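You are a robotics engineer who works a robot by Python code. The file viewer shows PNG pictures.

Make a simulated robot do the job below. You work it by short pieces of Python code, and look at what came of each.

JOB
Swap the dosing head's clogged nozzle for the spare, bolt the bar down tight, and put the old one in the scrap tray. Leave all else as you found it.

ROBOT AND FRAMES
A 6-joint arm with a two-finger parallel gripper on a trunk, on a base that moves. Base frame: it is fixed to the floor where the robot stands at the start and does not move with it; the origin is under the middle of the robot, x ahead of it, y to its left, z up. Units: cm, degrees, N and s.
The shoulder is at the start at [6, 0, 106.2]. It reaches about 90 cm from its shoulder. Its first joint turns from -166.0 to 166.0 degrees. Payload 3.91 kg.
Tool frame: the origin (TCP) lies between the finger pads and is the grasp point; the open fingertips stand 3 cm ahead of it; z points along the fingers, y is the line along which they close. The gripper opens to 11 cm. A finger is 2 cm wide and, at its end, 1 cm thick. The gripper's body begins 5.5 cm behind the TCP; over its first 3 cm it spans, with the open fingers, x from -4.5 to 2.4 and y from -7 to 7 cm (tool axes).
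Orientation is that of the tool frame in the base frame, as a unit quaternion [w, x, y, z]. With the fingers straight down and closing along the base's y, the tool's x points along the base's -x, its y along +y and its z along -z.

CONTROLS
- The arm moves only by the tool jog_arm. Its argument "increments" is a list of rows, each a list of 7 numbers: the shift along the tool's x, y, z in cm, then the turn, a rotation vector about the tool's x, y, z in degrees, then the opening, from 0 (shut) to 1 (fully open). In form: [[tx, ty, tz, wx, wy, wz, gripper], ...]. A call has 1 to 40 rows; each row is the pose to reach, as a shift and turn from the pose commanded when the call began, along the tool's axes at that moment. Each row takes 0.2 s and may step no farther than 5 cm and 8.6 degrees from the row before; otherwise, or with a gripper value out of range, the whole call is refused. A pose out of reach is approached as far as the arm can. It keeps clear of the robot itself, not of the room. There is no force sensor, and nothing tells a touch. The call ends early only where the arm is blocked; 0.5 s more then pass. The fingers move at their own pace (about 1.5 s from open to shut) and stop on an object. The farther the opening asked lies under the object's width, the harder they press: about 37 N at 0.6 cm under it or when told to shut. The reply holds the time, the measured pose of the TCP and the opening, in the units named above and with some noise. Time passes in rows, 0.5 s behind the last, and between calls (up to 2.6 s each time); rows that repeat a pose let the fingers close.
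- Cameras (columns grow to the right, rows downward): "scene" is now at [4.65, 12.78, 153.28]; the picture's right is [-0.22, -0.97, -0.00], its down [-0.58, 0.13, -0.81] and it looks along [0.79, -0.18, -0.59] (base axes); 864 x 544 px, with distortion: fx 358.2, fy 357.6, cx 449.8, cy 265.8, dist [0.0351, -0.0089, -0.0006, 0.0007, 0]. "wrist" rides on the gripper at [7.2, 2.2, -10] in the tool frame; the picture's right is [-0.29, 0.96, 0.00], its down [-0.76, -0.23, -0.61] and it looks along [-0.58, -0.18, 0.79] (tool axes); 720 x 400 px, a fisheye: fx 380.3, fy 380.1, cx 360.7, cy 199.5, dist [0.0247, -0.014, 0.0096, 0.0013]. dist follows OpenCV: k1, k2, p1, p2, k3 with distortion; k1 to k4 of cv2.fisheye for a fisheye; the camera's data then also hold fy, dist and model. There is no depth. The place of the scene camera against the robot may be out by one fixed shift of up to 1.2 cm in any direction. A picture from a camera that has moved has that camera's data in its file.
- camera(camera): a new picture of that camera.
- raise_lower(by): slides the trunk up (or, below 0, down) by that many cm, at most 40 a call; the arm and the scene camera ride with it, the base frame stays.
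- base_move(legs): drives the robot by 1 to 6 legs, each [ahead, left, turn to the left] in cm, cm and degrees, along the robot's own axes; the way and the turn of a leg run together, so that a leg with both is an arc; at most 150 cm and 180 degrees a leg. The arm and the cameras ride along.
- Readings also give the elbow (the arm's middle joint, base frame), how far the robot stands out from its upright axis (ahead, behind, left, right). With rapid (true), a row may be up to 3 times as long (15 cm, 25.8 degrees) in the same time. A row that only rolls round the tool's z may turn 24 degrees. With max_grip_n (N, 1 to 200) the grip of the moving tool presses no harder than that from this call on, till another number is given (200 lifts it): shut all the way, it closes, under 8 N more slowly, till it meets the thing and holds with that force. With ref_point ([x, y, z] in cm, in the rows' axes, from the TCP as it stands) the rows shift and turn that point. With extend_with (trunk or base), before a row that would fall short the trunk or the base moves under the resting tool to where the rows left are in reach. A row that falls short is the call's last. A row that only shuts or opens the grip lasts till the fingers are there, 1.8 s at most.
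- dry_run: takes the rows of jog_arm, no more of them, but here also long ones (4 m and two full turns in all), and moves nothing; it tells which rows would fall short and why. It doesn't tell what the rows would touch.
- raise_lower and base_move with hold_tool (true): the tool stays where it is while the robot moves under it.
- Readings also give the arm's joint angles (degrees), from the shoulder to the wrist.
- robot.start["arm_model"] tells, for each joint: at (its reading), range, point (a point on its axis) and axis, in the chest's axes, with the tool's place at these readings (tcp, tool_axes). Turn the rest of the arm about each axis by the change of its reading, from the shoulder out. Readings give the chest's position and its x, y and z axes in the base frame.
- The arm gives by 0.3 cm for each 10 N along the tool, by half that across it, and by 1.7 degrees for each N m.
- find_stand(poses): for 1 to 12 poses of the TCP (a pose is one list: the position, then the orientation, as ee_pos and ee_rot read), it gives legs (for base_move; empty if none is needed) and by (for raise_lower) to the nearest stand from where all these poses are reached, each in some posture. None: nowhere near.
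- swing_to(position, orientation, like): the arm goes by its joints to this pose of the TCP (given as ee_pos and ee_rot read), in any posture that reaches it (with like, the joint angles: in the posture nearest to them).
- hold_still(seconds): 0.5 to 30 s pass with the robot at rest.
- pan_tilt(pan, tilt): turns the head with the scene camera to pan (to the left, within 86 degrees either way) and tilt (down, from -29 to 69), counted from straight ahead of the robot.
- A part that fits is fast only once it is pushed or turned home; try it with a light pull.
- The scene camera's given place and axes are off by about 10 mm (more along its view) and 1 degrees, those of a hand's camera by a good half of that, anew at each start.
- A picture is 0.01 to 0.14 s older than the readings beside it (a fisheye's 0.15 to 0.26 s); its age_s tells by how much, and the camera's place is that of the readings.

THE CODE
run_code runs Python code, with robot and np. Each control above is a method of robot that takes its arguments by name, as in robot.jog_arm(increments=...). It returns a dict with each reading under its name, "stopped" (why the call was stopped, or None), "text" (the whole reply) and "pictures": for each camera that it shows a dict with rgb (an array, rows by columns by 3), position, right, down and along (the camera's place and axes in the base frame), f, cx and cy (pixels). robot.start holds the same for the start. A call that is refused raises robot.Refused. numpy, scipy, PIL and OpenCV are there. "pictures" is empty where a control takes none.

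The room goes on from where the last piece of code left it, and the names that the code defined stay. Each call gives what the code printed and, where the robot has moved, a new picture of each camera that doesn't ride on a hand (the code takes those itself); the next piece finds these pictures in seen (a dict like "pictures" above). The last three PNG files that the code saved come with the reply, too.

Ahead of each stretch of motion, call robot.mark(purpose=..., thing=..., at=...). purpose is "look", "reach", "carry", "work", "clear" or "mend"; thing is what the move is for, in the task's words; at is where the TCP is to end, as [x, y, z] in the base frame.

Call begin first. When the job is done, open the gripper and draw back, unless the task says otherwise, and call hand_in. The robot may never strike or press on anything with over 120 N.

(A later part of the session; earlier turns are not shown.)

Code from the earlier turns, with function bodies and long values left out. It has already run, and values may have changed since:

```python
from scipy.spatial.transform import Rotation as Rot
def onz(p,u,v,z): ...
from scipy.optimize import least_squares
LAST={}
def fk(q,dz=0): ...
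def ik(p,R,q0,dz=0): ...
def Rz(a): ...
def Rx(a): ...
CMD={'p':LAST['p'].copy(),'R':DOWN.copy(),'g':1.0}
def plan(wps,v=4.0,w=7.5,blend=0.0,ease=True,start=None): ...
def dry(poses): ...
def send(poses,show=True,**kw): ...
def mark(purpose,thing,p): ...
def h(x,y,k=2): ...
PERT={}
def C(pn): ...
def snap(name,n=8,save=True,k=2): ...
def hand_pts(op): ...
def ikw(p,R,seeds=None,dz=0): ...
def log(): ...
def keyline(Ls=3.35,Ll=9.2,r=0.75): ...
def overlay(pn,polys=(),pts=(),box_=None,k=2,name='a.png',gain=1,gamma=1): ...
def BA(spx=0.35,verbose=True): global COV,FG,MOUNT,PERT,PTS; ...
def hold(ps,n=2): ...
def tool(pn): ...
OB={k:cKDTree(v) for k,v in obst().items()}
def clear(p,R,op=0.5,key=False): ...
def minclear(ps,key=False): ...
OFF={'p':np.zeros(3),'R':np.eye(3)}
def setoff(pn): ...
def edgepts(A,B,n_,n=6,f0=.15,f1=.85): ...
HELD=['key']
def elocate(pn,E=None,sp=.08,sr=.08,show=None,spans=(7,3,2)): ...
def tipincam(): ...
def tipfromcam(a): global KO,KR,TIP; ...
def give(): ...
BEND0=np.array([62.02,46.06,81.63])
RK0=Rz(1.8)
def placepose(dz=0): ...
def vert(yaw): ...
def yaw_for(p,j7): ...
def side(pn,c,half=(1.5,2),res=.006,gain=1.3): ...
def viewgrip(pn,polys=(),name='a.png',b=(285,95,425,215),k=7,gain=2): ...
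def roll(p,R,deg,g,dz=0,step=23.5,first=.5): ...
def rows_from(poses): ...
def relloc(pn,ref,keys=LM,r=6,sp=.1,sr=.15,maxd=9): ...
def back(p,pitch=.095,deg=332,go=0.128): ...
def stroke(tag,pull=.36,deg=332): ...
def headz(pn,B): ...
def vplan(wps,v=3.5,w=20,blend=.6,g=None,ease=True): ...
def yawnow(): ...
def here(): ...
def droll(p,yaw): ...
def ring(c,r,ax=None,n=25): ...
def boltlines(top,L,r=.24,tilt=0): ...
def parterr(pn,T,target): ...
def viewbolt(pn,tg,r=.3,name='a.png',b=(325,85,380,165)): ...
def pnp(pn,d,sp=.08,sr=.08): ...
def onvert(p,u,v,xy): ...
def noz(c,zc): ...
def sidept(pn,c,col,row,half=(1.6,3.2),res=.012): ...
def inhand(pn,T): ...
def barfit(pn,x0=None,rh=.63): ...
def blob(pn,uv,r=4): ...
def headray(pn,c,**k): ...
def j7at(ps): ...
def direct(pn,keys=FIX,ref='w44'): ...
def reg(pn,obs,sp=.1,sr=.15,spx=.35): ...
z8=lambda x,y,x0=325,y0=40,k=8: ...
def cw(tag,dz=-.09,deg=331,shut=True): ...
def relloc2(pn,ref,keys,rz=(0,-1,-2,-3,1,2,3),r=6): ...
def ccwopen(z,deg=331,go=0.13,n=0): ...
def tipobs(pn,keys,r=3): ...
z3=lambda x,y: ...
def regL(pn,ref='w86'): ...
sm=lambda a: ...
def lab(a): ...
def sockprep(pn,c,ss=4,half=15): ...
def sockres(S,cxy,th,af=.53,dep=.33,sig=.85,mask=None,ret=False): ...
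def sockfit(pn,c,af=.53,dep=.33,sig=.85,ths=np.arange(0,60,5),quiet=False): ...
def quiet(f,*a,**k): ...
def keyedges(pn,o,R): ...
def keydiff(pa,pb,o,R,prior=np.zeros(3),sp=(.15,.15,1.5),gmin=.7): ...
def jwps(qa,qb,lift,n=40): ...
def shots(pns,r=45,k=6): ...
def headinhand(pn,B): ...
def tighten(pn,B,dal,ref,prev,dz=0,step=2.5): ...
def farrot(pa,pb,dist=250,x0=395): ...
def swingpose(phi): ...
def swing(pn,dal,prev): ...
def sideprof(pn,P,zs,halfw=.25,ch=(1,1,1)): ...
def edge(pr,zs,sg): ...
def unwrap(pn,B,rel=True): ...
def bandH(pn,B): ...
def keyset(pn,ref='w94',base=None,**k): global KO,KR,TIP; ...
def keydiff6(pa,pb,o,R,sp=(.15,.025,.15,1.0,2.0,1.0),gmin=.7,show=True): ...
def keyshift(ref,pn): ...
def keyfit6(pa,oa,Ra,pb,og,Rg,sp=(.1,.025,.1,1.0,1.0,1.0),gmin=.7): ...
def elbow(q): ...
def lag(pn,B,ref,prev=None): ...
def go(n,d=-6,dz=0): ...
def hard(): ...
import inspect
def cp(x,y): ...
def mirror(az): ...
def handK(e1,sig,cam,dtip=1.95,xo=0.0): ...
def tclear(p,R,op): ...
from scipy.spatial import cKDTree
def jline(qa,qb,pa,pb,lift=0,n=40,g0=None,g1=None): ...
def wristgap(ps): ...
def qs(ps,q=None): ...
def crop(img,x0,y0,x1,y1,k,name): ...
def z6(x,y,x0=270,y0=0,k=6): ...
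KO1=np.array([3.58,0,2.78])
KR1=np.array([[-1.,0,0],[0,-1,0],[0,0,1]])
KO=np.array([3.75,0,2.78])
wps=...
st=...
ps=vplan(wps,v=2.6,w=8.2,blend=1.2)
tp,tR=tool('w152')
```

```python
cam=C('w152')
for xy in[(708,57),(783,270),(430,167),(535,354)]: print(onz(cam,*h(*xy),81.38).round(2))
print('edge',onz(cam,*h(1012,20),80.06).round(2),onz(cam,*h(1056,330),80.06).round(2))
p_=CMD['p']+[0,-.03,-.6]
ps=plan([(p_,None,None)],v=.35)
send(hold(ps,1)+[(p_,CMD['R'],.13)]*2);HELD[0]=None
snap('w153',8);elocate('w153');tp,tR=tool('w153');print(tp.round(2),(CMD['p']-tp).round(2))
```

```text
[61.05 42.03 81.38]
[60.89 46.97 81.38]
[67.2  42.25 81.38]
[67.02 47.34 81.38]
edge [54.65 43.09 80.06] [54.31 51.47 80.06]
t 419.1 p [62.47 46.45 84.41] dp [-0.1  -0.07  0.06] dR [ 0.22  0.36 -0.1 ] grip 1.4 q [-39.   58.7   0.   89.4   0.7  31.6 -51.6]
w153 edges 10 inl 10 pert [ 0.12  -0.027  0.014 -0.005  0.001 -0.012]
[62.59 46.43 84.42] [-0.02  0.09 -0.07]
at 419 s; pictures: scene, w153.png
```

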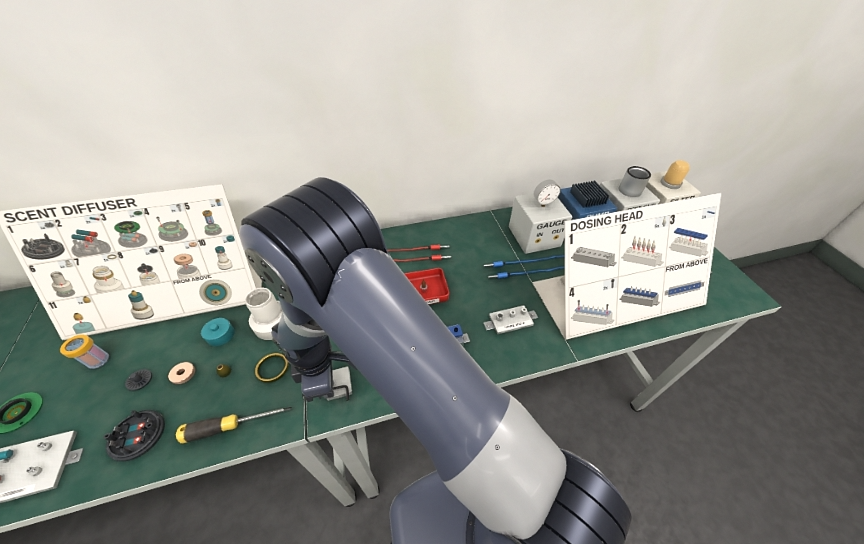

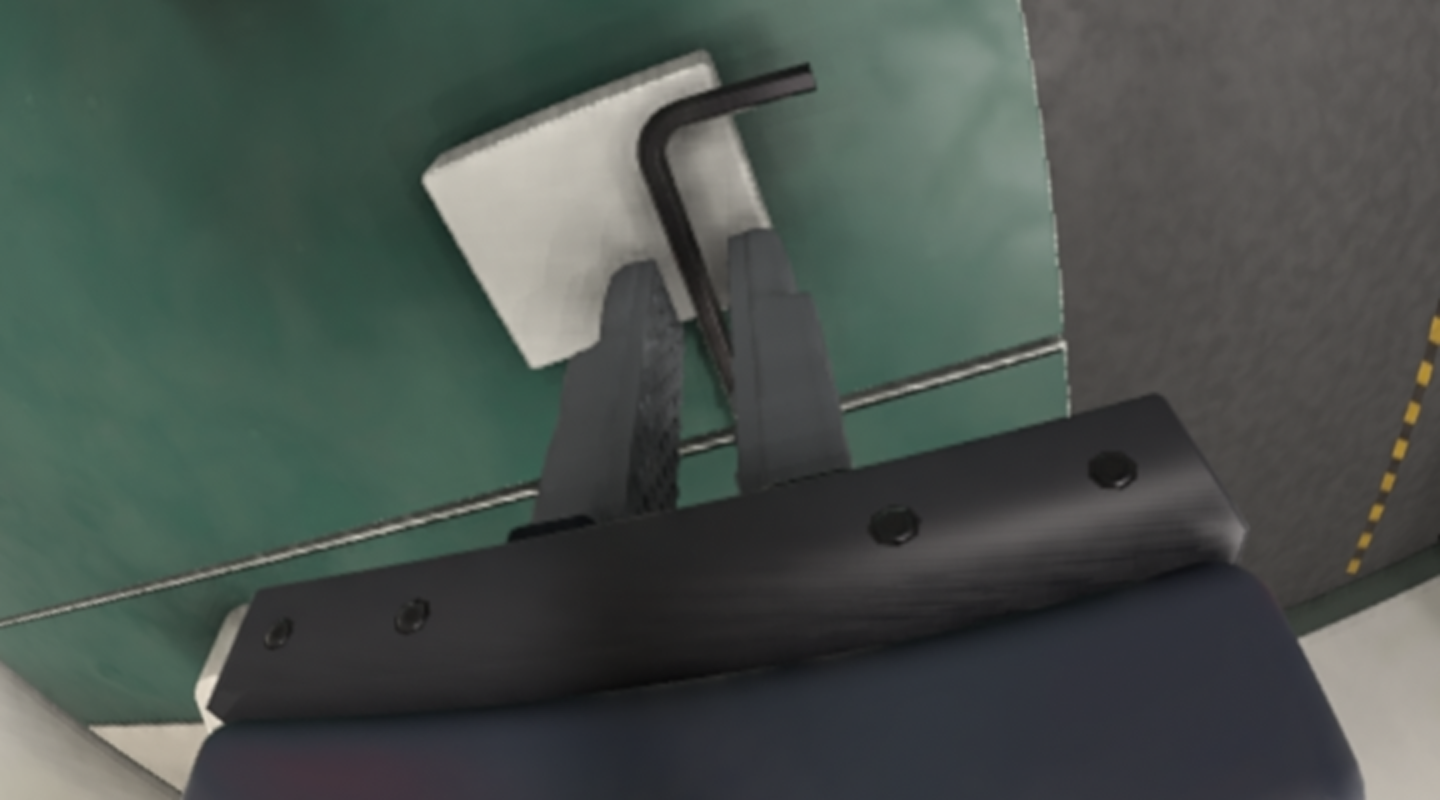

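```python
cam=C('w153')
Lp=np.array([onz(cam,*h(*xy),81.62) for xy in[(657,175),(681,240),(705,303)]]);Sp=np.array([onz(cam,*h(*xy),81.62) for xy in[(720,101),(780,85),(812,78)]])
v1=Lp[-1]-Lp[0];AZ2=np.degrees(np.arctan2(v1[1],v1[0]));u2=Rz(AZ2)@[1,0,0];B2=Lp.mean(0)+u2*((Sp.mean(0)-Lp.mean(0))@u2)
print(AZ2,B2.round(2),Sp.round(2))
overlay('w153',[B2+keyline()@mirror(AZ2).T],[],(260,0,440,200),5,'a.png',1.3)
def tclear(p,R,op,blk=False):
    out={}
    for hk,v in hand_pts(op).items():
        P=p+v@R.T;dx=np.clip(54.6-P[:,0],0,None);dz=P[:,2]-80.06
        d={k:t.query(P)[0].min() for k,t in OB.items() if k!='block'};d['table']=np.where(dx>0,np.hypot(dx,np.clip(dz,0,None)),dz).min()
        q_=np.maximum(np.array([61.0,42.05,70])-P,P-np.array([67.25,47.3,81.38]));d['blk']=np.linalg.norm(np.clip(q_,0,None),axis=1).min()
        k=min(d,key=d.get);out[hk]=(k,round(float(d[k]),2))
    return out
for sig in(1,0,-1):
  for e1 in(10,15):
    hp,hR=handK(e1,sig,1,2.0,.35);Rk=mirror(AZ2);p=B2+Rk@hp;R=Rk@hR
    print('pick',sig,e1,R[:,2].round(2),[q.round().astype(int).tolist() for q in ikw(p,R)],tclear(p,R,1.3))
    for az,tau in((1.8,50),(1.8,55),(-4,50),(-4,55)):
        Rk=Rz(az)@Rx(-tau);o=BEND0+[0,0,.03];p=o+Rk@hp;R=Rk@hR
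        print('   place',az,tau,R[:,2].round(2),[q.round().astype(int).tolist() for q in ikw(p,R)] if (az,tau)==(1.8,50) else '',tclear(p,R,2.5))
```

```text
90.01743286158404 [62.67 42.71 81.62] [[61.09 42.69 81.62]
 [59.95 42.7  81.62]
 [59.36 42.73 81.62]]
pick 1 10 [ 0.98 -0.09 -0.15] [[-70, 87, 0, 101, -106, 84, -22], [-70, 87, 0, 101, 74, -84, 158]] {'fing': ('table', 0.07), 'body': ('table', 2.13), 'back': ('table', 5.11), 'cam': ('table', 8.96)}
   place 1.8 50 [-0.11  0.75 -0.66] [[-14, 65, 0, 99, -99, -50, -4]] {'fing': ('blk', 0.24), 'body': ('bar', 3.73), 'back': ('bar', 2.87), 'cam': ('bar', 0.11)}
   place 1.8 55 [-0.11  0.68 -0.72]  {'fing': ('blk', 0.45), 'body': ('bar', 4.6), 'back': ('bar', 3.86), 'cam': ('bar', 0.27)}
   place -4 50 [-0.03  0.75 -0.66]  {'fing': ('blk', 0.33), 'body': ('bar', 4.09), 'back': ('bar', 3.31), 'cam': ('bar', 0.37)}
   place -4 55 [-0.04  0.69 -0.72]  {'fing': ('blk', 0.55), 'body': ('bar', 4.96), 'back': ('bar', 4.3), 'cam': ('bar', 0.7)}
pick 1 15 [ 0.97 -0.13 -0.22] [[-70, 84, 0, 102, -104, 78, -25], [-70, 84, 0, 102, 76, -78, 155]] {'fing': ('blk', 0.17), 'body': ('table', 2.05), 'back': ('table', 5.0), 'cam': ('table', 9.35)}
   place 1.8 50 [-0.15  0.79 -0.6 ] [[-12, 68, 0, 96, -101, -55, -4]] {'fing': ('blk', 0.18), 'body': ('bar', 2.87), 'back': ('bar', 1.88), 'cam': ('base', 0.12)}
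   place 1.8 55 [-0.15  0.73 -0.66]  {'fing': ('blk', 0.39), 'body': ('bar', 3.79), 'back': ('bar', 2.85), 'cam': ('base', 0.07)}
   place -4 50 [-0.07  0.8  -0.6 ]  {'fing': ('blk', 0.26), 'body': ('bar', 3.26), 'back': ('bar', 2.33), 'cam': ('bar', 0.23)}
   place -4 55 [-0.08  0.74 -0.66]  {'fing': ('blk', 0.48), 'body': ('bar', 4.17), 'back': ('bar', 3.31), 'cam': ('bar', 0.05)}
pick 0 10 [ 0.98  0.   -0.17] [[-68, 87, 0, 105, 66, -85, -169], [-68, 87, 0, 105, -114, 85, 11]] {'fing': ('blk', 0.36), 'body': ('table', 2.79), 'back': ('table', 5.81), 'cam': ('table', 9.83)}
   place 1.8 50 [-0.02  0.77 -0.64] [[-14, 65, 0, 103, 91, 49, -164], [-14, 65, 0, 103, -89, -49, 16]] {'fing': ('blk', 0.78), 'body': ('bar', 2.63), 'back': ('noz', 1.89), 'cam': ('table', 2.9)}
   place 1.8 55 [-0.02  0.71 -0.71]  {'fing': ('blk', 0.96), 'body': ('bar', 3.6), 'back': ('noz', 3.23), 'cam': ('base', 3.22)}
   place -4 50 [ 0.05  0.76 -0.64]  {'fing': ('blk', 0.78), 'body': ('bar', 2.21), 'back': ('noz', 1.46), 'cam': ('table', 2.9)}
   place -4 55 [ 0.05  0.71 -0.71]  {'fing': ('blk', 0.96), 'body': ('bar', 3.14), 'back': ('noz', 2.77), 'cam': ('table', 4.33)}
pick 0 15 [ 0.97  0.   -0.26] [[-67, 84, 0, 107, 65, -80, -170], [-67, 84, 0, 107, -115, 80, 10]] {'fing': ('blk', 0.38), 'body': ('table', 3.04), 'back': ('table', 6.04), 'cam': ('table', 10.37)}
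   place 1.8 50 [-0.03  0.82 -0.57] [[-12, 68, 0, 102, 92, 54, -168], [-12, 68, 0, 102, -88, -54, 12]] {'fing': ('blk', 0.71), 'body': ('bar', 1.8), 'back': ('noz', 0.71), 'cam': ('table', 1.58)}
   place 1.8 55 [-0.02  0.77 -0.64]  {'fing': ('blk', 0.88), 'body': ('bar', 2.81), 'back': ('noz', 2.06), 'cam': ('table', 3.01)}
   place -4 50 [ 0.06  0.82 -0.57]  {'fing': ('blk', 0.71), 'body': ('bar', 1.42), 'back': ('noz', 0.3), 'cam': ('table', 1.58)}
   place -4 55 [ 0.05  0.76 -0.64]  {'fing': ('blk', 0.88), 'body': ('bar', 2.38), 'back': ('noz', 1.63), 'cam': ('table', 3.01)}
pick -1 10 [ 0.98  0.09 -0.15] [[-66, 90, 0, 106, 60, -89, -136], [-66, 89, 0, 106, -120, 89, 44]] {'fing': ('table', 0.07), 'body': ('table', 2.13), 'back': ('table', 5.11), 'cam': ('table', 7.11)}
   place 1.8 50 [ 0.06  0.75 -0.66] [[-15, 64, 0, 107, 102, 47, -143], [-15, 64, 0, 107, -78, -47, 37]] {'fing': ('blk', 0.17), 'body': ('bar', 0.16), 'back': ('bar', 1.25), 'cam': ('table', 3.92)}
   place 1.8 55 [ 0.07  0.69 -0.72]  {'fing': ('blk', 0.42), 'body': ('bar', 0.73), 'back': ('bar', 2.12), 'cam': ('table', 5.24)}
   place -4 50 [ 0.14  0.74 -0.66]  {'fing': ('blk', 0.17), 'body': ('bar', 0.89), 'back': ('bar', 2.43), 'cam': ('table', 3.92)}
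   place -4 55 [ 0.13  0.68 -0.72]  {'fing': ('blk', 0.42), 'body': ('bar', 1.41), 'back': ('bar', 3.17), 'cam': ('table', 5.24)}
pick -1 15 [ 0.97  0.13 -0.22] [[-64, 87, 0, 110, 54, -87, -135], [-64, 87, 0, 110, -126, 87, 45]] {'fing': ('table', 0.19), 'body': ('table', 2.04), 'back': ('table', 5.0), 'cam': ('table', 7.38)}
   place 1.8 50 [ 0.1  0.8 -0.6] [[-14, 67, 0, 107, 107, 52, -150], [-14, 67, 0, 107, -73, -52, 30]] {'fing': ('blk', 0.1), 'body': ('bar', 0.09), 'back': ('bar', 1.16), 'cam': ('table', 2.66)}
   place 1.8 55 [ 0.11  0.74 -0.66]  {'fing': ('blk', 0.34), 'body': ('bar', 0.48), 'back': ('bar', 1.81), 'cam': ('table', 3.98)}
   place -4 50 [ 0.18  0.78 -0.6 ]  {'fing': ('blk', 0.1), 'body': ('bar', 0.85), 'back': ('bar', 2.34), 'cam': ('table', 2.66)}
   place -4 55 [ 0.18  0.73 -0.66]  {'fing': ('blk', 0.34), 'body': ('bar', 1.33), 'back': ('bar', 3.01), 'cam': ('table', 3.98)}
at 419 s; pictures: a.png
```

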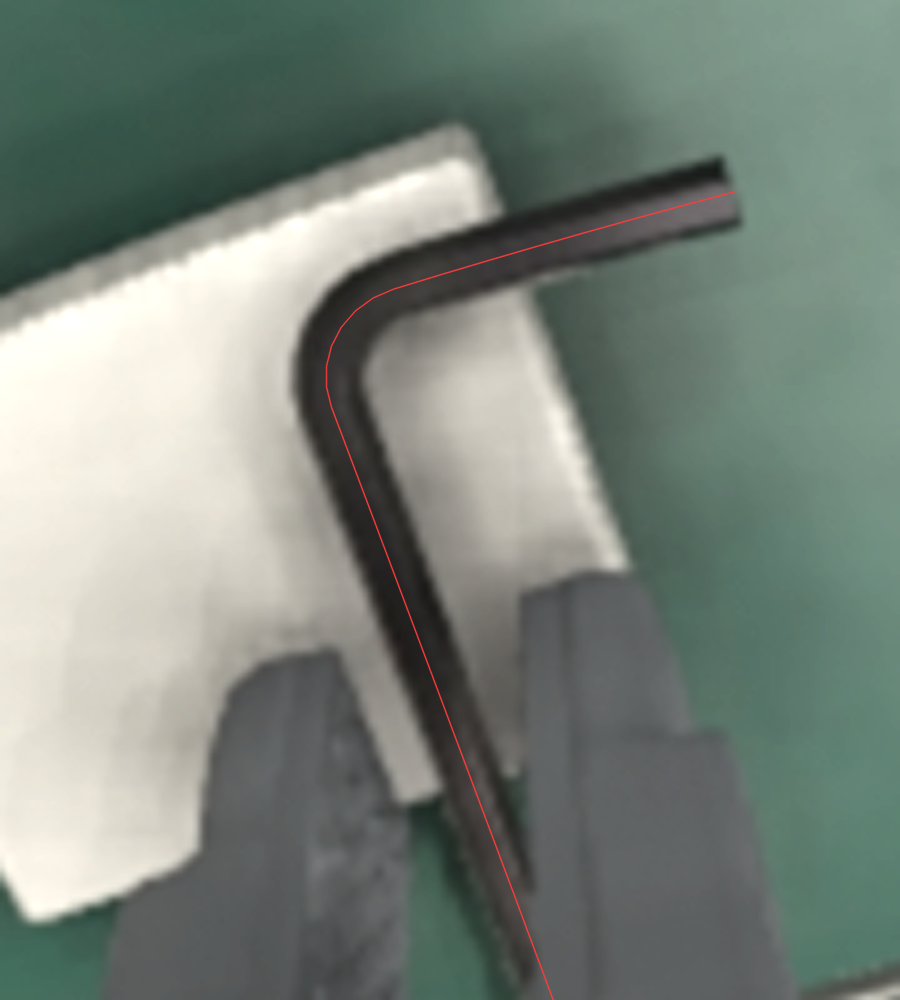

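```python
def ikpos(p,w3,q0):
    def f(x):
        q=np.array([x[0],x[1],0,x[2],*w3]);return fk(q)[0]-p
    x=least_squares(f,np.array(q0)[[0,1,3]]).x;return np.array([x[0],x[1],0,x[2],*w3])
def wpath(qa,qb,pos,n=40,ease=lambda t:t,g=lambda t:None):
    out=[];q=qa
    for t in np.linspace(0,1,n+1)[1:]:
        p=pos(t);q=ikpos(p,qa[4:]+(qb[4:]-qa[4:])*ease(t),q);U,_,Vt=np.linalg.svd(fk(q)[1]);out.append((p,U@Vt,g(t)))
    return out
def bez(*P):
    P=np.array(P,float);n=len(P)-1
    from math import comb
    return lambda t:sum(comb(n,i)*t**i*(1-t)**(n-i)*P[i] for i in range(n+1))
def tmin(ps,op=None):
    out={}
    for p,R,g in ps:
        for k,(o,d_) in tclear(p,R,op or max(g*11,.4)).items():
            if k not in out or d_<out[k][1]: out[k]=(o,d_)
    return out
E1=9;HP,HR=handK(E1,0,1,2.0,.3)
pP=B2+mirror(AZ2)@HP;RP=mirror(AZ2)@HR
pre=pP-RP[:,2]*2.4+[0,0,.5]
qa,_=ik(CMD['p'],CMD['R'],LAST['q']);qb,_=ik(pre,RP,[-68,87,0,105,-114,85,11]);print(qa.round(),qb.round(),pP.round(2),pre.round(2))
p0=CMD['p'].copy();p1=p0+[0,0,1.3]
qa1,_=ik(p1,CMD['R'],qa)
wp=[(p1,CMD['R'],None,1.2)]+wpath(qa1,qb,bez(p1,p1+[-1,0,4.5],pre+[-2.5,0,5],pre),g=lambda t:.13+.02*t)
wp[-1]=(pre,RP,.15)
psA=plan(wp,v=2.5,w=7,blend=.5);print(len(psA),tmin(psA[3:]))
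Q=qs(psA);print(Q[::2].round());print(np.abs(np.diff(Q,axis=0)).max(0).round(1))
OB['key']=cKDTree(B2+np.vstack([np.linspace([0,-3.35,0],[0,0,0],15),np.linspace([0,0,0],[9.2,0,0],40)])@mirror(AZ2).T)
for p,R,g in psA: print(p.round(1),R[:,2].round(2),tclear(p,R,g*11))
del OB['key']
print(dry(psA))
```

```text
[-39.  59.   0.  89.   0.  31. -51.] [ -73.   87.    0.  106. -109.   85.   13.] [57.76 42.71 82.39] [55.39 42.71 83.26]
21 {'fing': ('table', 1.74), 'body': ('table', 4.55), 'back': ('table', 7.12), 'cam': ('table', 11.67)}
[[ -39.   59.    0.   89.    1.   32.  -52.]
 [ -39.   57.    0.   90.    0.   33.  -51.]
 [ -44.   56.    0.   89.  -14.   40.  -43.]
 [ -49.   56.    0.   89.  -28.   46.  -35.]
 [ -55.   58.    0.   91.  -39.   52.  -28.]
 [ -61.   60.    0.   93.  -50.   57.  -21.]
 [ -66.   64.    0.   95.  -61.   62.  -15.]
 [ -70.   68.    0.   98.  -71.   67.   -9.]
 [ -74.   74.    0.  101.  -81.   72.   -3.]
 [ -75.   80.    0.  104.  -93.   78.    4.]
 [ -74.   86.    0.  106. -106.   84.   12.]]
[2.8 3.5 0.  1.5 7.5 3.6 4.4]
[62.6 46.5 84.6] [ 0.  0. -1.] {'fing': ('blk', 0.25), 'body': ('white', 7.11), 'back': ('white', 7.45), 'cam': ('bar', 9.3)}
[62.5 46.5 85.5] [ 0.  0. -1.] {'fing': ('key', 1.04), 'body': ('white', 7.13), 'back': ('white', 7.75), 'cam': ('bar', 10.04)}
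[62.3 46.5 86.4] [ 0.03 -0.07 -1.  ] {'fing': ('key', 1.79), 'body': ('white', 7.53), 'back': ('white', 8.38), 'cam': ('bar', 11.65)}
[61.8 46.3 87.1] [ 0.06 -0.16 -0.99] {'fing': ('key', 2.39), 'body': ('white', 8.38), 'back': ('white', 9.34), 'cam': ('bar', 13.26)}
[61.2 46.1 87.6] [ 0.11 -0.24 -0.96] {'fing': ('key', 2.88), 'body': ('white', 9.45), 'back': ('white', 10.48), 'cam': ('bar', 14.71)}
[60.6 45.9 87.9] [ 0.17 -0.32 -0.93] {'fing': ('key', 3.26), 'body': ('key', 10.13), 'back': ('white', 11.63), 'cam': ('key', 15.86)}
[60.  45.6 88.1] [ 0.23 -0.39 -0.89] {'fing': ('key', 3.57), 'body': ('key', 9.93), 'back': ('white', 12.8), 'cam': ('key', 16.24)}
[59.3 45.4 88.2] [ 0.3  -0.45 -0.84] {'fing': ('key', 3.74), 'body': ('key', 9.64), 'back': ('key', 12.52), 'cam': ('key', 16.49)}
[58.7 45.1 88.2] [ 0.37 -0.49 -0.79] {'fing': ('key', 3.72), 'body': ('key', 9.38), 'back': ('table', 12.09), 'cam': ('key', 16.64)}
[58.1 44.8 88.1] [ 0.45 -0.52 -0.73] {'fing': ('key', 3.73), 'body': ('table', 9.02), 'back': ('table', 11.34), 'cam': ('key', 16.7)}
[57.5 44.5 88. ] [ 0.53 -0.54 -0.66] {'fing': ('key', 3.74), 'body': ('table', 8.36), 'back': ('table', 10.54), 'cam': ('key', 16.69)}
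[57.  44.3 87.8] [ 0.6  -0.54 -0.59] {'fing': ('key', 3.78), 'body': ('table', 7.67), 'back': ('table', 9.7), 'cam': ('key', 16.63)}
[56.5 44.  87.5] [ 0.68 -0.52 -0.52] {'fing': ('key', 3.69), 'body': ('table', 6.94), 'back': ('table', 8.8), 'cam': ('table', 16.28)}
[56.  43.8 87.2] [ 0.74 -0.49 -0.45] {'fing': ('key', 3.56), 'body': ('table', 6.16), 'back': ('table', 7.91), 'cam': ('table', 15.78)}
[55.7 43.5 86.8] [ 0.81 -0.44 -0.39] {'fing': ('key', 3.41), 'body': ('table', 5.33), 'back': ('table', 7.33), 'cam': ('table', 15.27)}
[55.3 43.3 86.4] [ 0.87 -0.38 -0.32] {'fing': ('key', 3.2), 'body': ('table', 4.76), 'back': ('table', 7.12), 'cam': ('table', 14.76)}
[55.1 43.1 85.9] [ 0.91 -0.31 -0.27] {'fing': ('key', 2.91), 'body': ('table', 4.55), 'back': ('table', 7.24), 'cam': ('table', 14.22)}
[55.  42.9 85.2] [ 0.95 -0.22 -0.22] {'fing': ('key', 2.51), 'body': ('table', 4.7), 'back': ('table', 7.6), 'cam': ('table', 13.6)}
[55.  42.8 84.3] [ 0.98 -0.11 -0.18] {'fing': ('key', 1.95), 'body': ('table', 5.05), 'back': ('table', 8.03), 'cam': ('table', 12.79)}
[55.3 42.7 83.6] [ 0.99 -0.03 -0.16] {'fing': ('key', 1.52), 'body': ('table', 5.22), 'back': ('table', 8.22), 'cam': ('table', 12.0)}
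[55.4 42.7 83.3] [ 0.99  0.   -0.16] {'fing': ('key', 1.41), 'body': ('table', 5.23), 'back': ('table', 8.22), 'cam': ('table', 11.67)}
every row is in reach
at 419 s; pictures: scene
```

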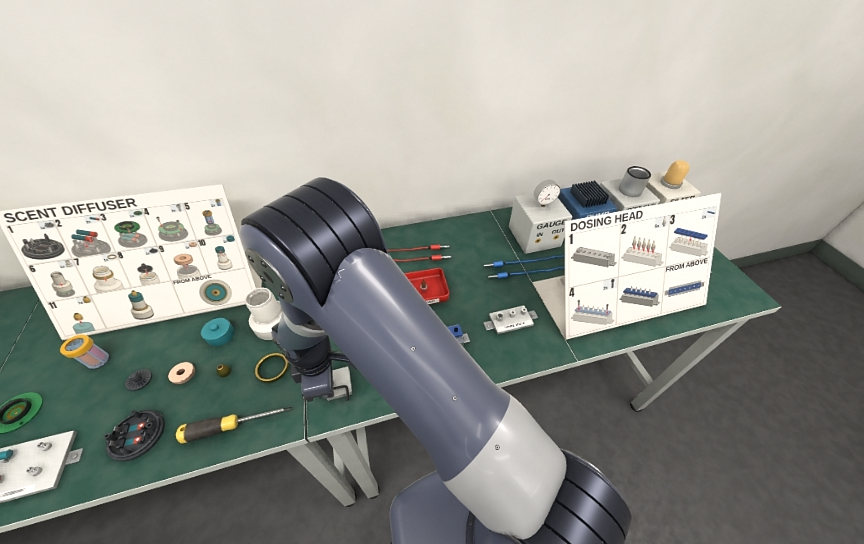

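```python
KOn=-HP@HR;KRn=HR.T
def kpts(p,R,KO_,KR_): return p+(KO_+np.vstack([np.linspace([0,-3.35,0],[0,0,0],8),np.linspace([0,0,0],[9.2,0,0],20)])@KR_.T)@R.T
def kclear(p,R,KO_,KR_):
    P=kpts(p,R,KO_,KR_);d={k:t.query(P)[0].min() for k,t in OB.items()};d['table']=P[:,2].min()-80.06;k=min(d,key=d.get);return k,round(float(d[k]),1)
TAU=52
RkF=RK0@Rx(-TAU);pF=BEND0+RkF@HP;RF=RkF@HR
pl=pP+[0,0,1.2];qa,_=ik(pl,RP,[-68,87,0,105,-114,85,11]);pf=pF+[0,0,1.2];qb,_=ik(pf,RF,[-14,65,0,103,-89,-49,16]);print(qa.round(),qb.round(),pF.round(2))
wp=wpath(qa,qb,bez(pl,pl+[0,0,7],pf+[-1,1,5.5],pf))
for p,R,g in wp[::2]:
    k=kpts(p,R,KOn,KRn);print(p.round(1),R[:,2].round(2),'long',(R@KRn)[:,0].round(2),kclear(p,R,KOn,KRn),tclear(p,R,.5),'wrist',(p-20.5*R[:,2]).round())
```

```text
[ -68.   86.    0.  106. -113.   86.   11.] [-15.  62.   0. 104. -91. -46.  20.] [62.13 42.43 85.03]
[57.8 42.7 84.1] [ 0.98 -0.02 -0.2 ] long [0.02 1.   0.02] ('block', 1.7) {'fing': ('blk', 1.23), 'body': ('table', 3.11), 'back': ('table', 6.1), 'cam': ('table', 11.38)} wrist [38. 43. 88.]
[57.8 42.7 85.1] [ 0.95 -0.05 -0.29] long [0.07 0.99 0.07] ('block', 2.2) {'fing': ('blk', 1.92), 'body': ('table', 3.97), 'back': ('table', 6.77), 'cam': ('table', 12.54)} wrist [38. 44. 91.]
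[57.9 42.7 85.9] [ 0.92 -0.08 -0.38] long [0.13 0.98 0.12] ('block', 2.7) {'fing': ('blk', 2.54), 'body': ('table', 5.13), 'back': ('table', 7.84), 'cam': ('table', 13.57)} wrist [39. 44. 94.]
[58.  42.8 86.7] [ 0.88 -0.1  -0.47] long [0.2  0.96 0.17] ('block', 3.0) {'fing': ('blk', 3.07), 'body': ('table', 6.2), 'back': ('table', 8.99), 'cam': ('table', 14.45)} wrist [40. 45. 96.]
[58.2 42.8 87.4] [ 0.83 -0.1  -0.55] long [0.27 0.94 0.23] ('block', 3.3) {'fing': ('blk', 3.51), 'body': ('table', 7.18), 'back': ('table', 10.04), 'cam': ('table', 15.19)} wrist [41. 45. 99.]
[58.4 42.8 88. ] [ 0.78 -0.1  -0.62] long [0.34 0.9  0.27] ('block', 3.5) {'fing': ('blk', 3.9), 'body': ('table', 8.09), 'back': ('table', 11.0), 'cam': ('table', 15.79)} wrist [ 43.  45. 101.]
[58.6 42.9 88.5] [ 0.72 -0.09 -0.69] long [0.41 0.85 0.32] ('block', 3.7) {'fing': ('blk', 4.23), 'body': ('table', 8.92), 'back': ('table', 11.88), 'cam': ('table', 16.24)} wrist [ 44.  45. 103.]
[58.9 42.9 88.9] [ 0.65 -0.06 -0.76] long [0.48 0.8  0.35] ('block', 3.8) {'fing': ('blk', 4.52), 'body': ('table', 9.69), 'back': ('table', 12.67), 'cam': ('table', 16.55)} wrist [ 46.  44. 104.]
[59.1 42.9 89.3] [ 0.59 -0.03 -0.81] long [0.55 0.74 0.37] ('block', 3.9) {'fing': ('blk', 4.75), 'body': ('table', 10.41), 'back': ('table', 13.4), 'cam': ('noz', 16.04)} wrist [ 47.  44. 106.]
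[59.4 42.9 89.5] [ 0.52  0.01 -0.85] long [0.62 0.68 0.39] ('block', 3.9) {'fing': ('blk', 4.94), 'body': ('table', 11.07), 'back': ('table', 14.06), 'cam': ('noz', 15.24)} wrist [ 49.  43. 107.]
[59.7 43.  89.7] [ 0.45  0.06 -0.89] long [0.68 0.62 0.39] ('block', 3.9) {'fing': ('blk', 5.06), 'body': ('table', 11.67), 'back': ('table', 14.65), 'cam': ('noz', 14.32)} wrist [ 50.  42. 108.]
[60.  43.  89.7] [ 0.39  0.12 -0.91] long [0.74 0.55 0.39] ('block', 3.8) {'fing': ('blk', 5.14), 'body': ('table', 12.09), 'back': ('table', 15.02), 'cam': ('noz', 13.27)} wrist [ 52.  41. 108.]
[60.3 43.  89.7] [ 0.32  0.18 -0.93] long [0.79 0.48 0.37] ('block', 3.7) {'fing': ('blk', 5.04), 'body': ('table', 12.13), 'back': ('bar', 14.73), 'cam': ('noz', 12.08)} wrist [ 54.  39. 109.]
[60.6 42.9 89.5] [ 0.26  0.25 -0.93] long [0.84 0.41 0.35] ('block', 3.5) {'fing': ('blk', 4.81), 'body': ('table', 11.91), 'back': ('bar', 13.81), 'cam': ('noz', 10.72)} wrist [ 55.  38. 109.]
[60.9 42.9 89.3] [ 0.2   0.32 -0.93] long [0.88 0.34 0.31] ('block', 3.3) {'fing': ('blk', 4.52), 'body': ('bar', 11.49), 'back': ('bar', 12.77), 'cam': ('noz', 9.3)} wrist [ 57.  36. 108.]
[61.2 42.9 88.9] [ 0.15  0.39 -0.91] long [0.92 0.28 0.27] ('block', 3.0) {'fing': ('blk', 4.19), 'body': ('bar', 10.48), 'back': ('bar', 11.54), 'cam': ('noz', 7.88)} wrist [ 58.  35. 108.]
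[61.4 42.8 88.5] [ 0.1   0.47 -0.88] long [0.95 0.22 0.22] ('block', 2.8) {'fing': ('blk', 3.8), 'body': ('bar', 9.32), 'back': ('noz', 10.11), 'cam': ('noz', 6.55)} wrist [ 59.  33. 107.]
[61.7 42.7 88. ] [ 0.05  0.55 -0.84] long [0.97 0.16 0.17] ('block', 2.4) {'fing': ('blk', 3.37), 'body': ('bar', 8.01), 'back': ('noz', 8.41), 'cam': ('noz', 5.51)} wrist [ 61.  32. 105.]
[61.9 42.6 87.4] [ 0.02  0.62 -0.78] long [0.99 0.1  0.1 ] ('block', 2.1) {'fing': ('blk', 2.89), 'body': ('bar', 6.52), 'back': ('noz', 6.52), 'cam': ('bar', 4.65)} wrist [ 62.  30. 103.]
[62.1 42.5 86.6] [-0.01  0.7  -0.72] long [1.   0.05 0.03] ('block', 1.7) {'fing': ('blk', 2.36), 'body': ('bar', 4.94), 'back': ('noz', 4.59), 'cam': ('base', 3.95)} wrist [ 62.  28. 101.]
at 419 s; pictures: none, as the robot has not moved
```

```python
mark('mend','hex key, short arm (to turn it back over)',pP)
send(hold(psA,2));snap('w154',8)
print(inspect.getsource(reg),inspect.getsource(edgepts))
BK=[np.array([61.08,42.05,81.38]),PTS['blkBR'],PTS['blkBL'],np.array([60.9,47.1,81.38])]
polys=[BK+BK[:1],[BK[0],BK[0]-[0,0,1.32],BK[3]-[0,0,1.32],BK[3]],B2+keyline()@mirror(AZ2).T]
PERT['w154']=np.zeros(6);overlay('w154',polys,[],(230,30,480,250),5,'a.png',1.2)
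```

```text
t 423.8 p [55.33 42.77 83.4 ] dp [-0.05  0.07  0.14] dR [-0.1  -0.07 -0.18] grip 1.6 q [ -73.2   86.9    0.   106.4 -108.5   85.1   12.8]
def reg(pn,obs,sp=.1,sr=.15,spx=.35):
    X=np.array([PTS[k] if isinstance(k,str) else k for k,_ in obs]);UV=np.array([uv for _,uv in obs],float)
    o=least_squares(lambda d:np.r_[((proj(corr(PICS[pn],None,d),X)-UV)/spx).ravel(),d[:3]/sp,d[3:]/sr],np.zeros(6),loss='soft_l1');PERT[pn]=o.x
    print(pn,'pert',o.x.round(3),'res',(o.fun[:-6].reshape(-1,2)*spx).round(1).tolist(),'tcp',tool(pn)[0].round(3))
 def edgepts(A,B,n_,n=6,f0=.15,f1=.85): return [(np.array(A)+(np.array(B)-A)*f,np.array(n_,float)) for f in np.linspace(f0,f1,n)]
at 424 s; pictures: scene, w154.png, a.png
```

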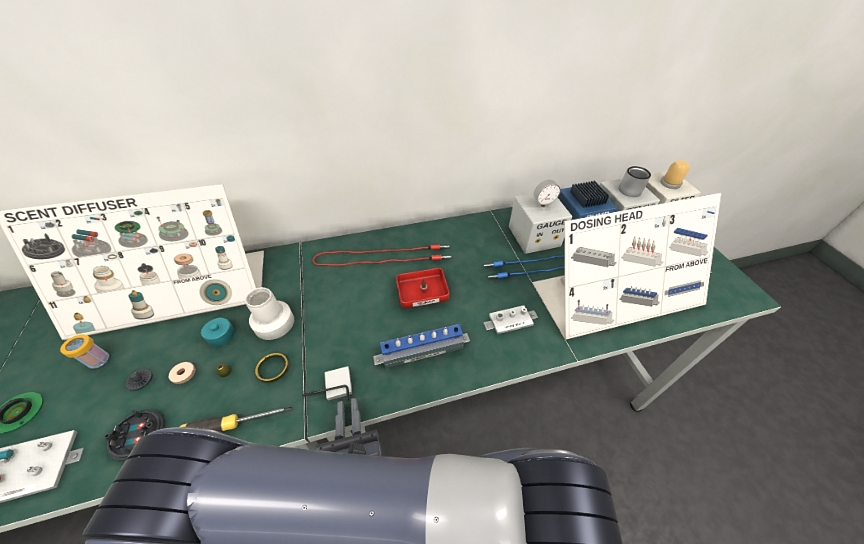

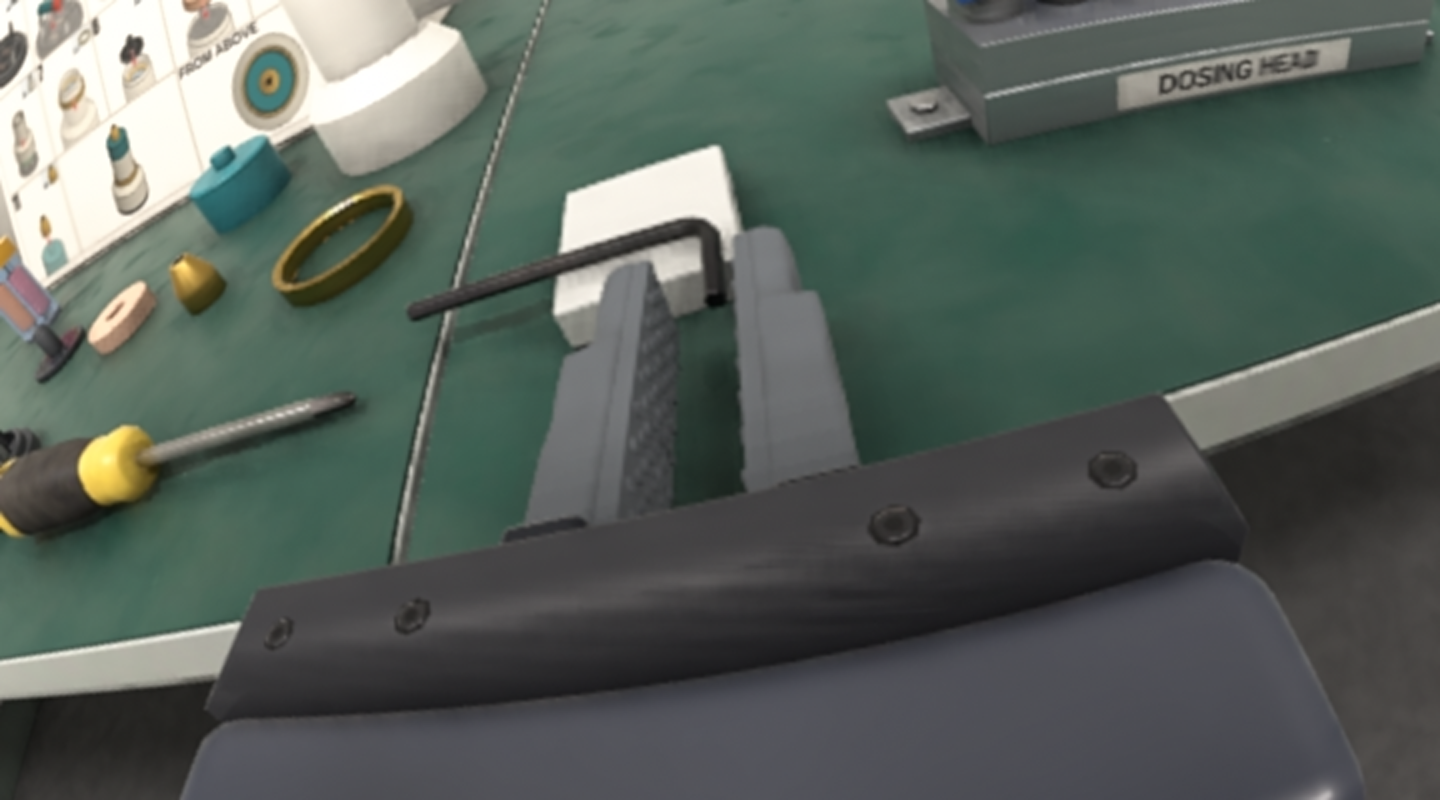

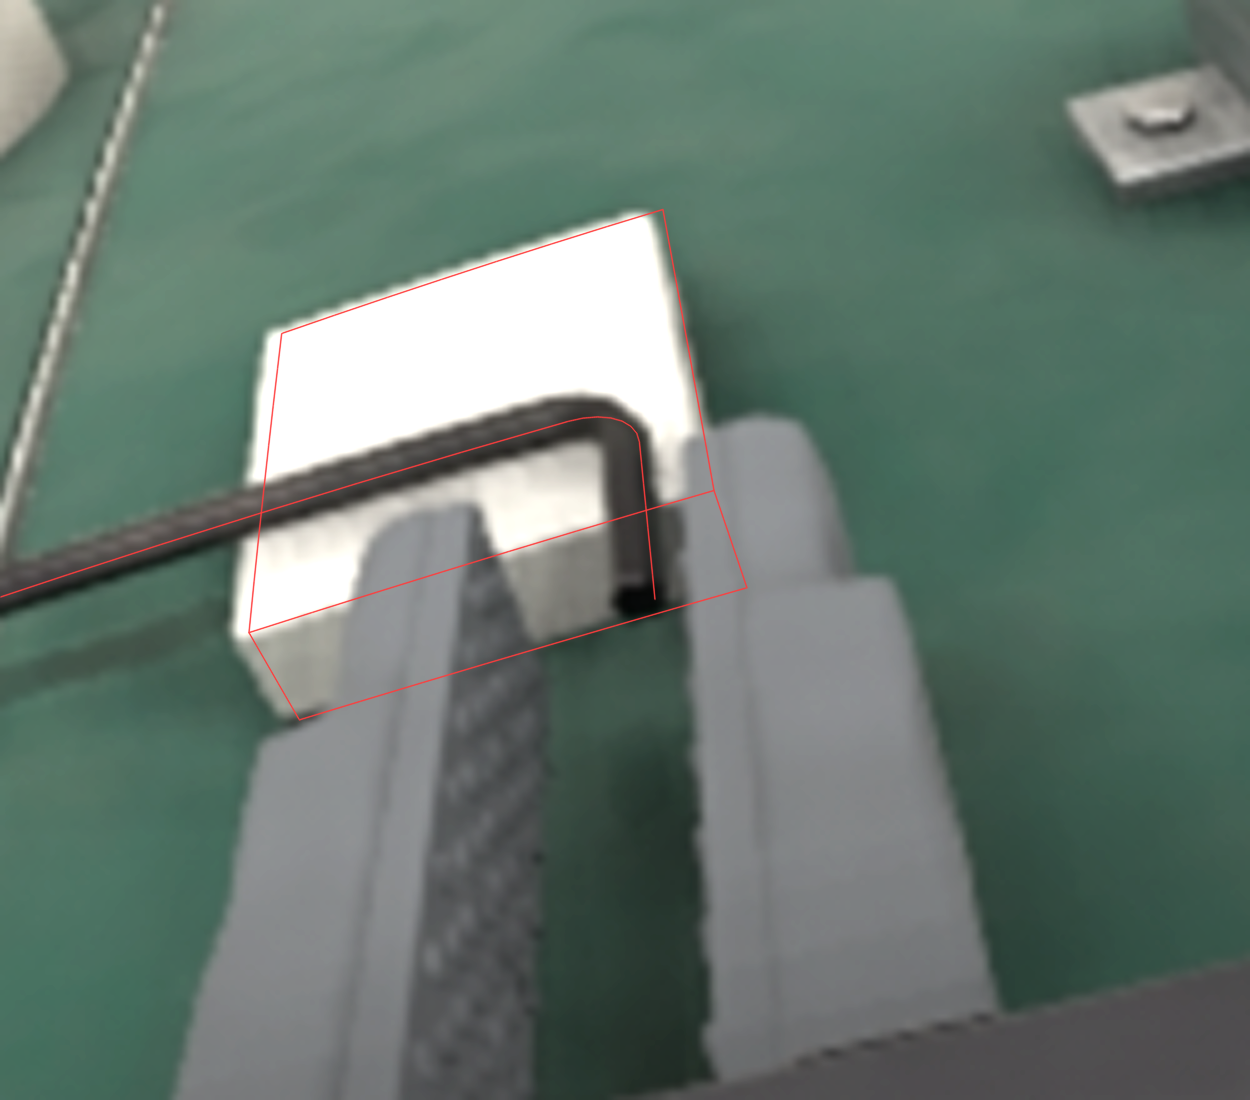

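```python
z5=lambda x,y:z6(x,y,230,30,5)
reg('w154',[('blkBR',z5(648,210)),('blkBL',z5(268,331)),(BK[3],z5(236,635)),(B2+mirror(AZ2)@[0,-3.33,0],z5(638,600)),('baseFL',h(980,45))])
setoff('w154')
tgt=pP+[0,-.09,0]
ps=plan([(tgt+OFF['p']-RP[:,2]*1.2+[0,0,.05],OFF['R']@RP,.14,1.0),(tgt+OFF['p'],OFF['R']@RP,.13,.6)],v=1,blend=.5)
print(len(ps),tmin(ps))
send(hold(ps,2));snap('w155',8,False);PERT['w155']=np.zeros(6)
overlay('w155',polys,[],(230,30,480,250),5,'a.png',1.2)
```

```text
w154 pert [ 0.134 -0.114 -0.121  0.045  0.071 -0.004] res [[0.7, -0.6], [0.1, 0.3], [-0.7, -0.1], [0.3, -0.0], [-0.4, 0.3]] tcp [55.468 42.661 83.279]
off [-0.08  0.05 -0.02] [ 0.06 -0.    0.18]
6 {'fing': ('blk', 0.44), 'body': ('table', 2.8), 'back': ('table', 5.81), 'cam': ('table', 9.69)}
t 425.5 p [57.68 42.58 82.37] dp [ 0.01 -0.08  0.  ] dR [-0.41 -0.09 -0.3 ] grip 1.48 q [ -68.3   88.2    0.   104.2 -113.4   85.8   11.3]
at 426 s; pictures: scene, a.png
```

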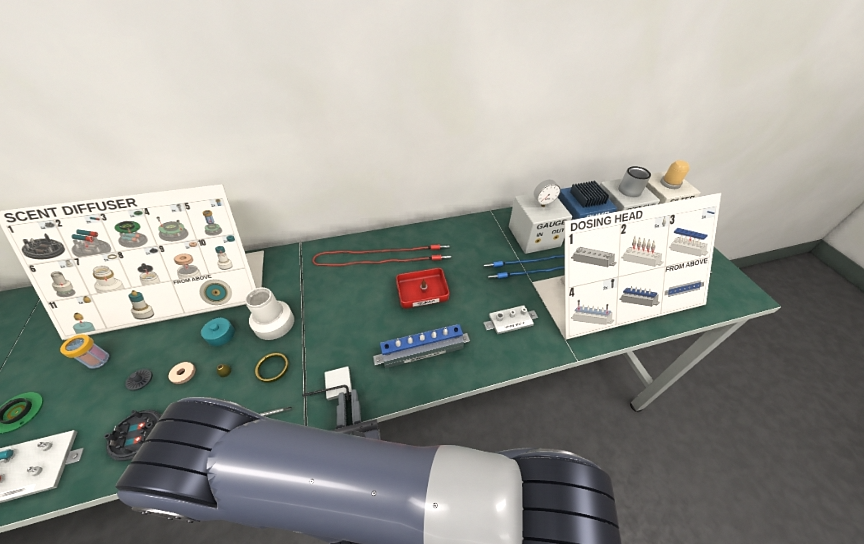

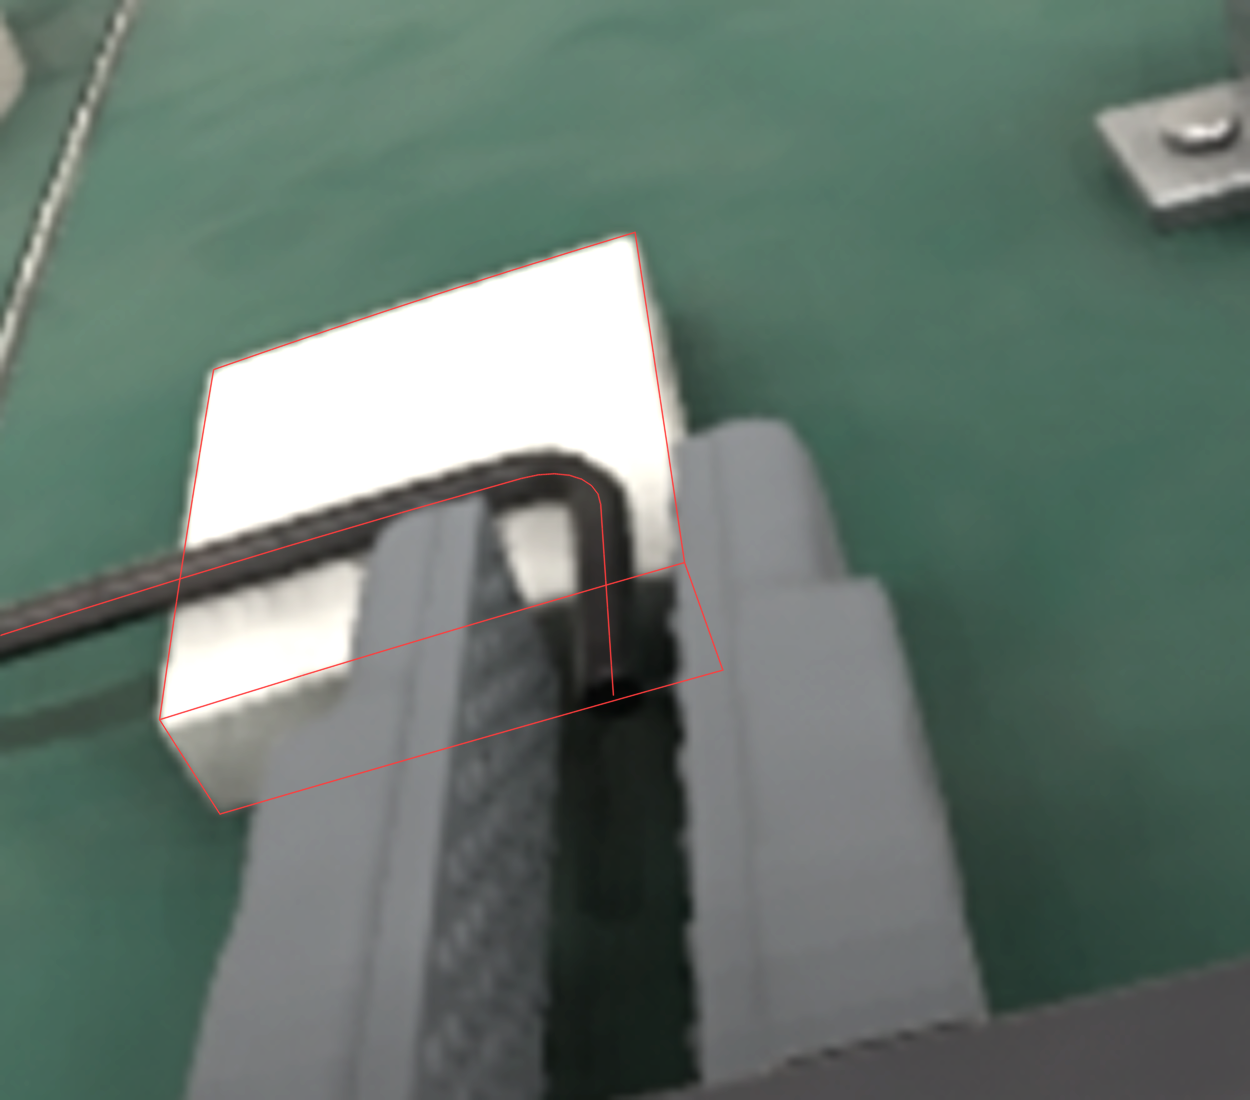

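```python
p_=CMD['p']+[.08,0,0]
send([(p_,CMD['R'],.12),(p_,CMD['R'],0),(p_,CMD['R'],0),(p_,CMD['R'],0)],max_grip_n=40);HELD[0]='key'
snap('w156',8,False);PERT['w156']=np.zeros(6)
overlay('w156',polys,[],(170,30,420,250),5,'a.png',1.2)
if LAST['grip_width']>.3:
    mark('mend','hex key, turned back over onto its block',pF)
    ps=plan([(CMD['p']+[0,0,1.2],None,None)],v=.8)
    send(hold(ps,2));snap('w157',8,False);PERT['w157']=np.zeros(6)
    tp,tR=tool('w156');KOn=(B2-tp)@tR;KRn=tR.T@mirror(AZ2);print(KOn.round(2))
    tp,tR=tool('w157');overlay('w157',[tp+tR@KOn+keyline()@(tR@KRn).T],[],(170,30,420,250),5,'b.png',1.2)
```

```text
t 426.9 p [57.87 42.51 82.39] dp [ 0.12 -0.16  0.02] dR [-0.16  0.01 -0.03] grip 0.44 q [ -68.    88.2    0.   104.3 -113.7   85.9   11.5]
t 428.2 p [57.73 42.65 83.61] dp [-0.03 -0.02  0.04] dR [-0.16  0.01 -0.03] grip 0.44 q [ -68.    86.2    0.   106.  -113.7   85.8   11.2]
[-0.01 -0.19  4.86]
at 428 s; pictures: scene, a.png, b.png
```

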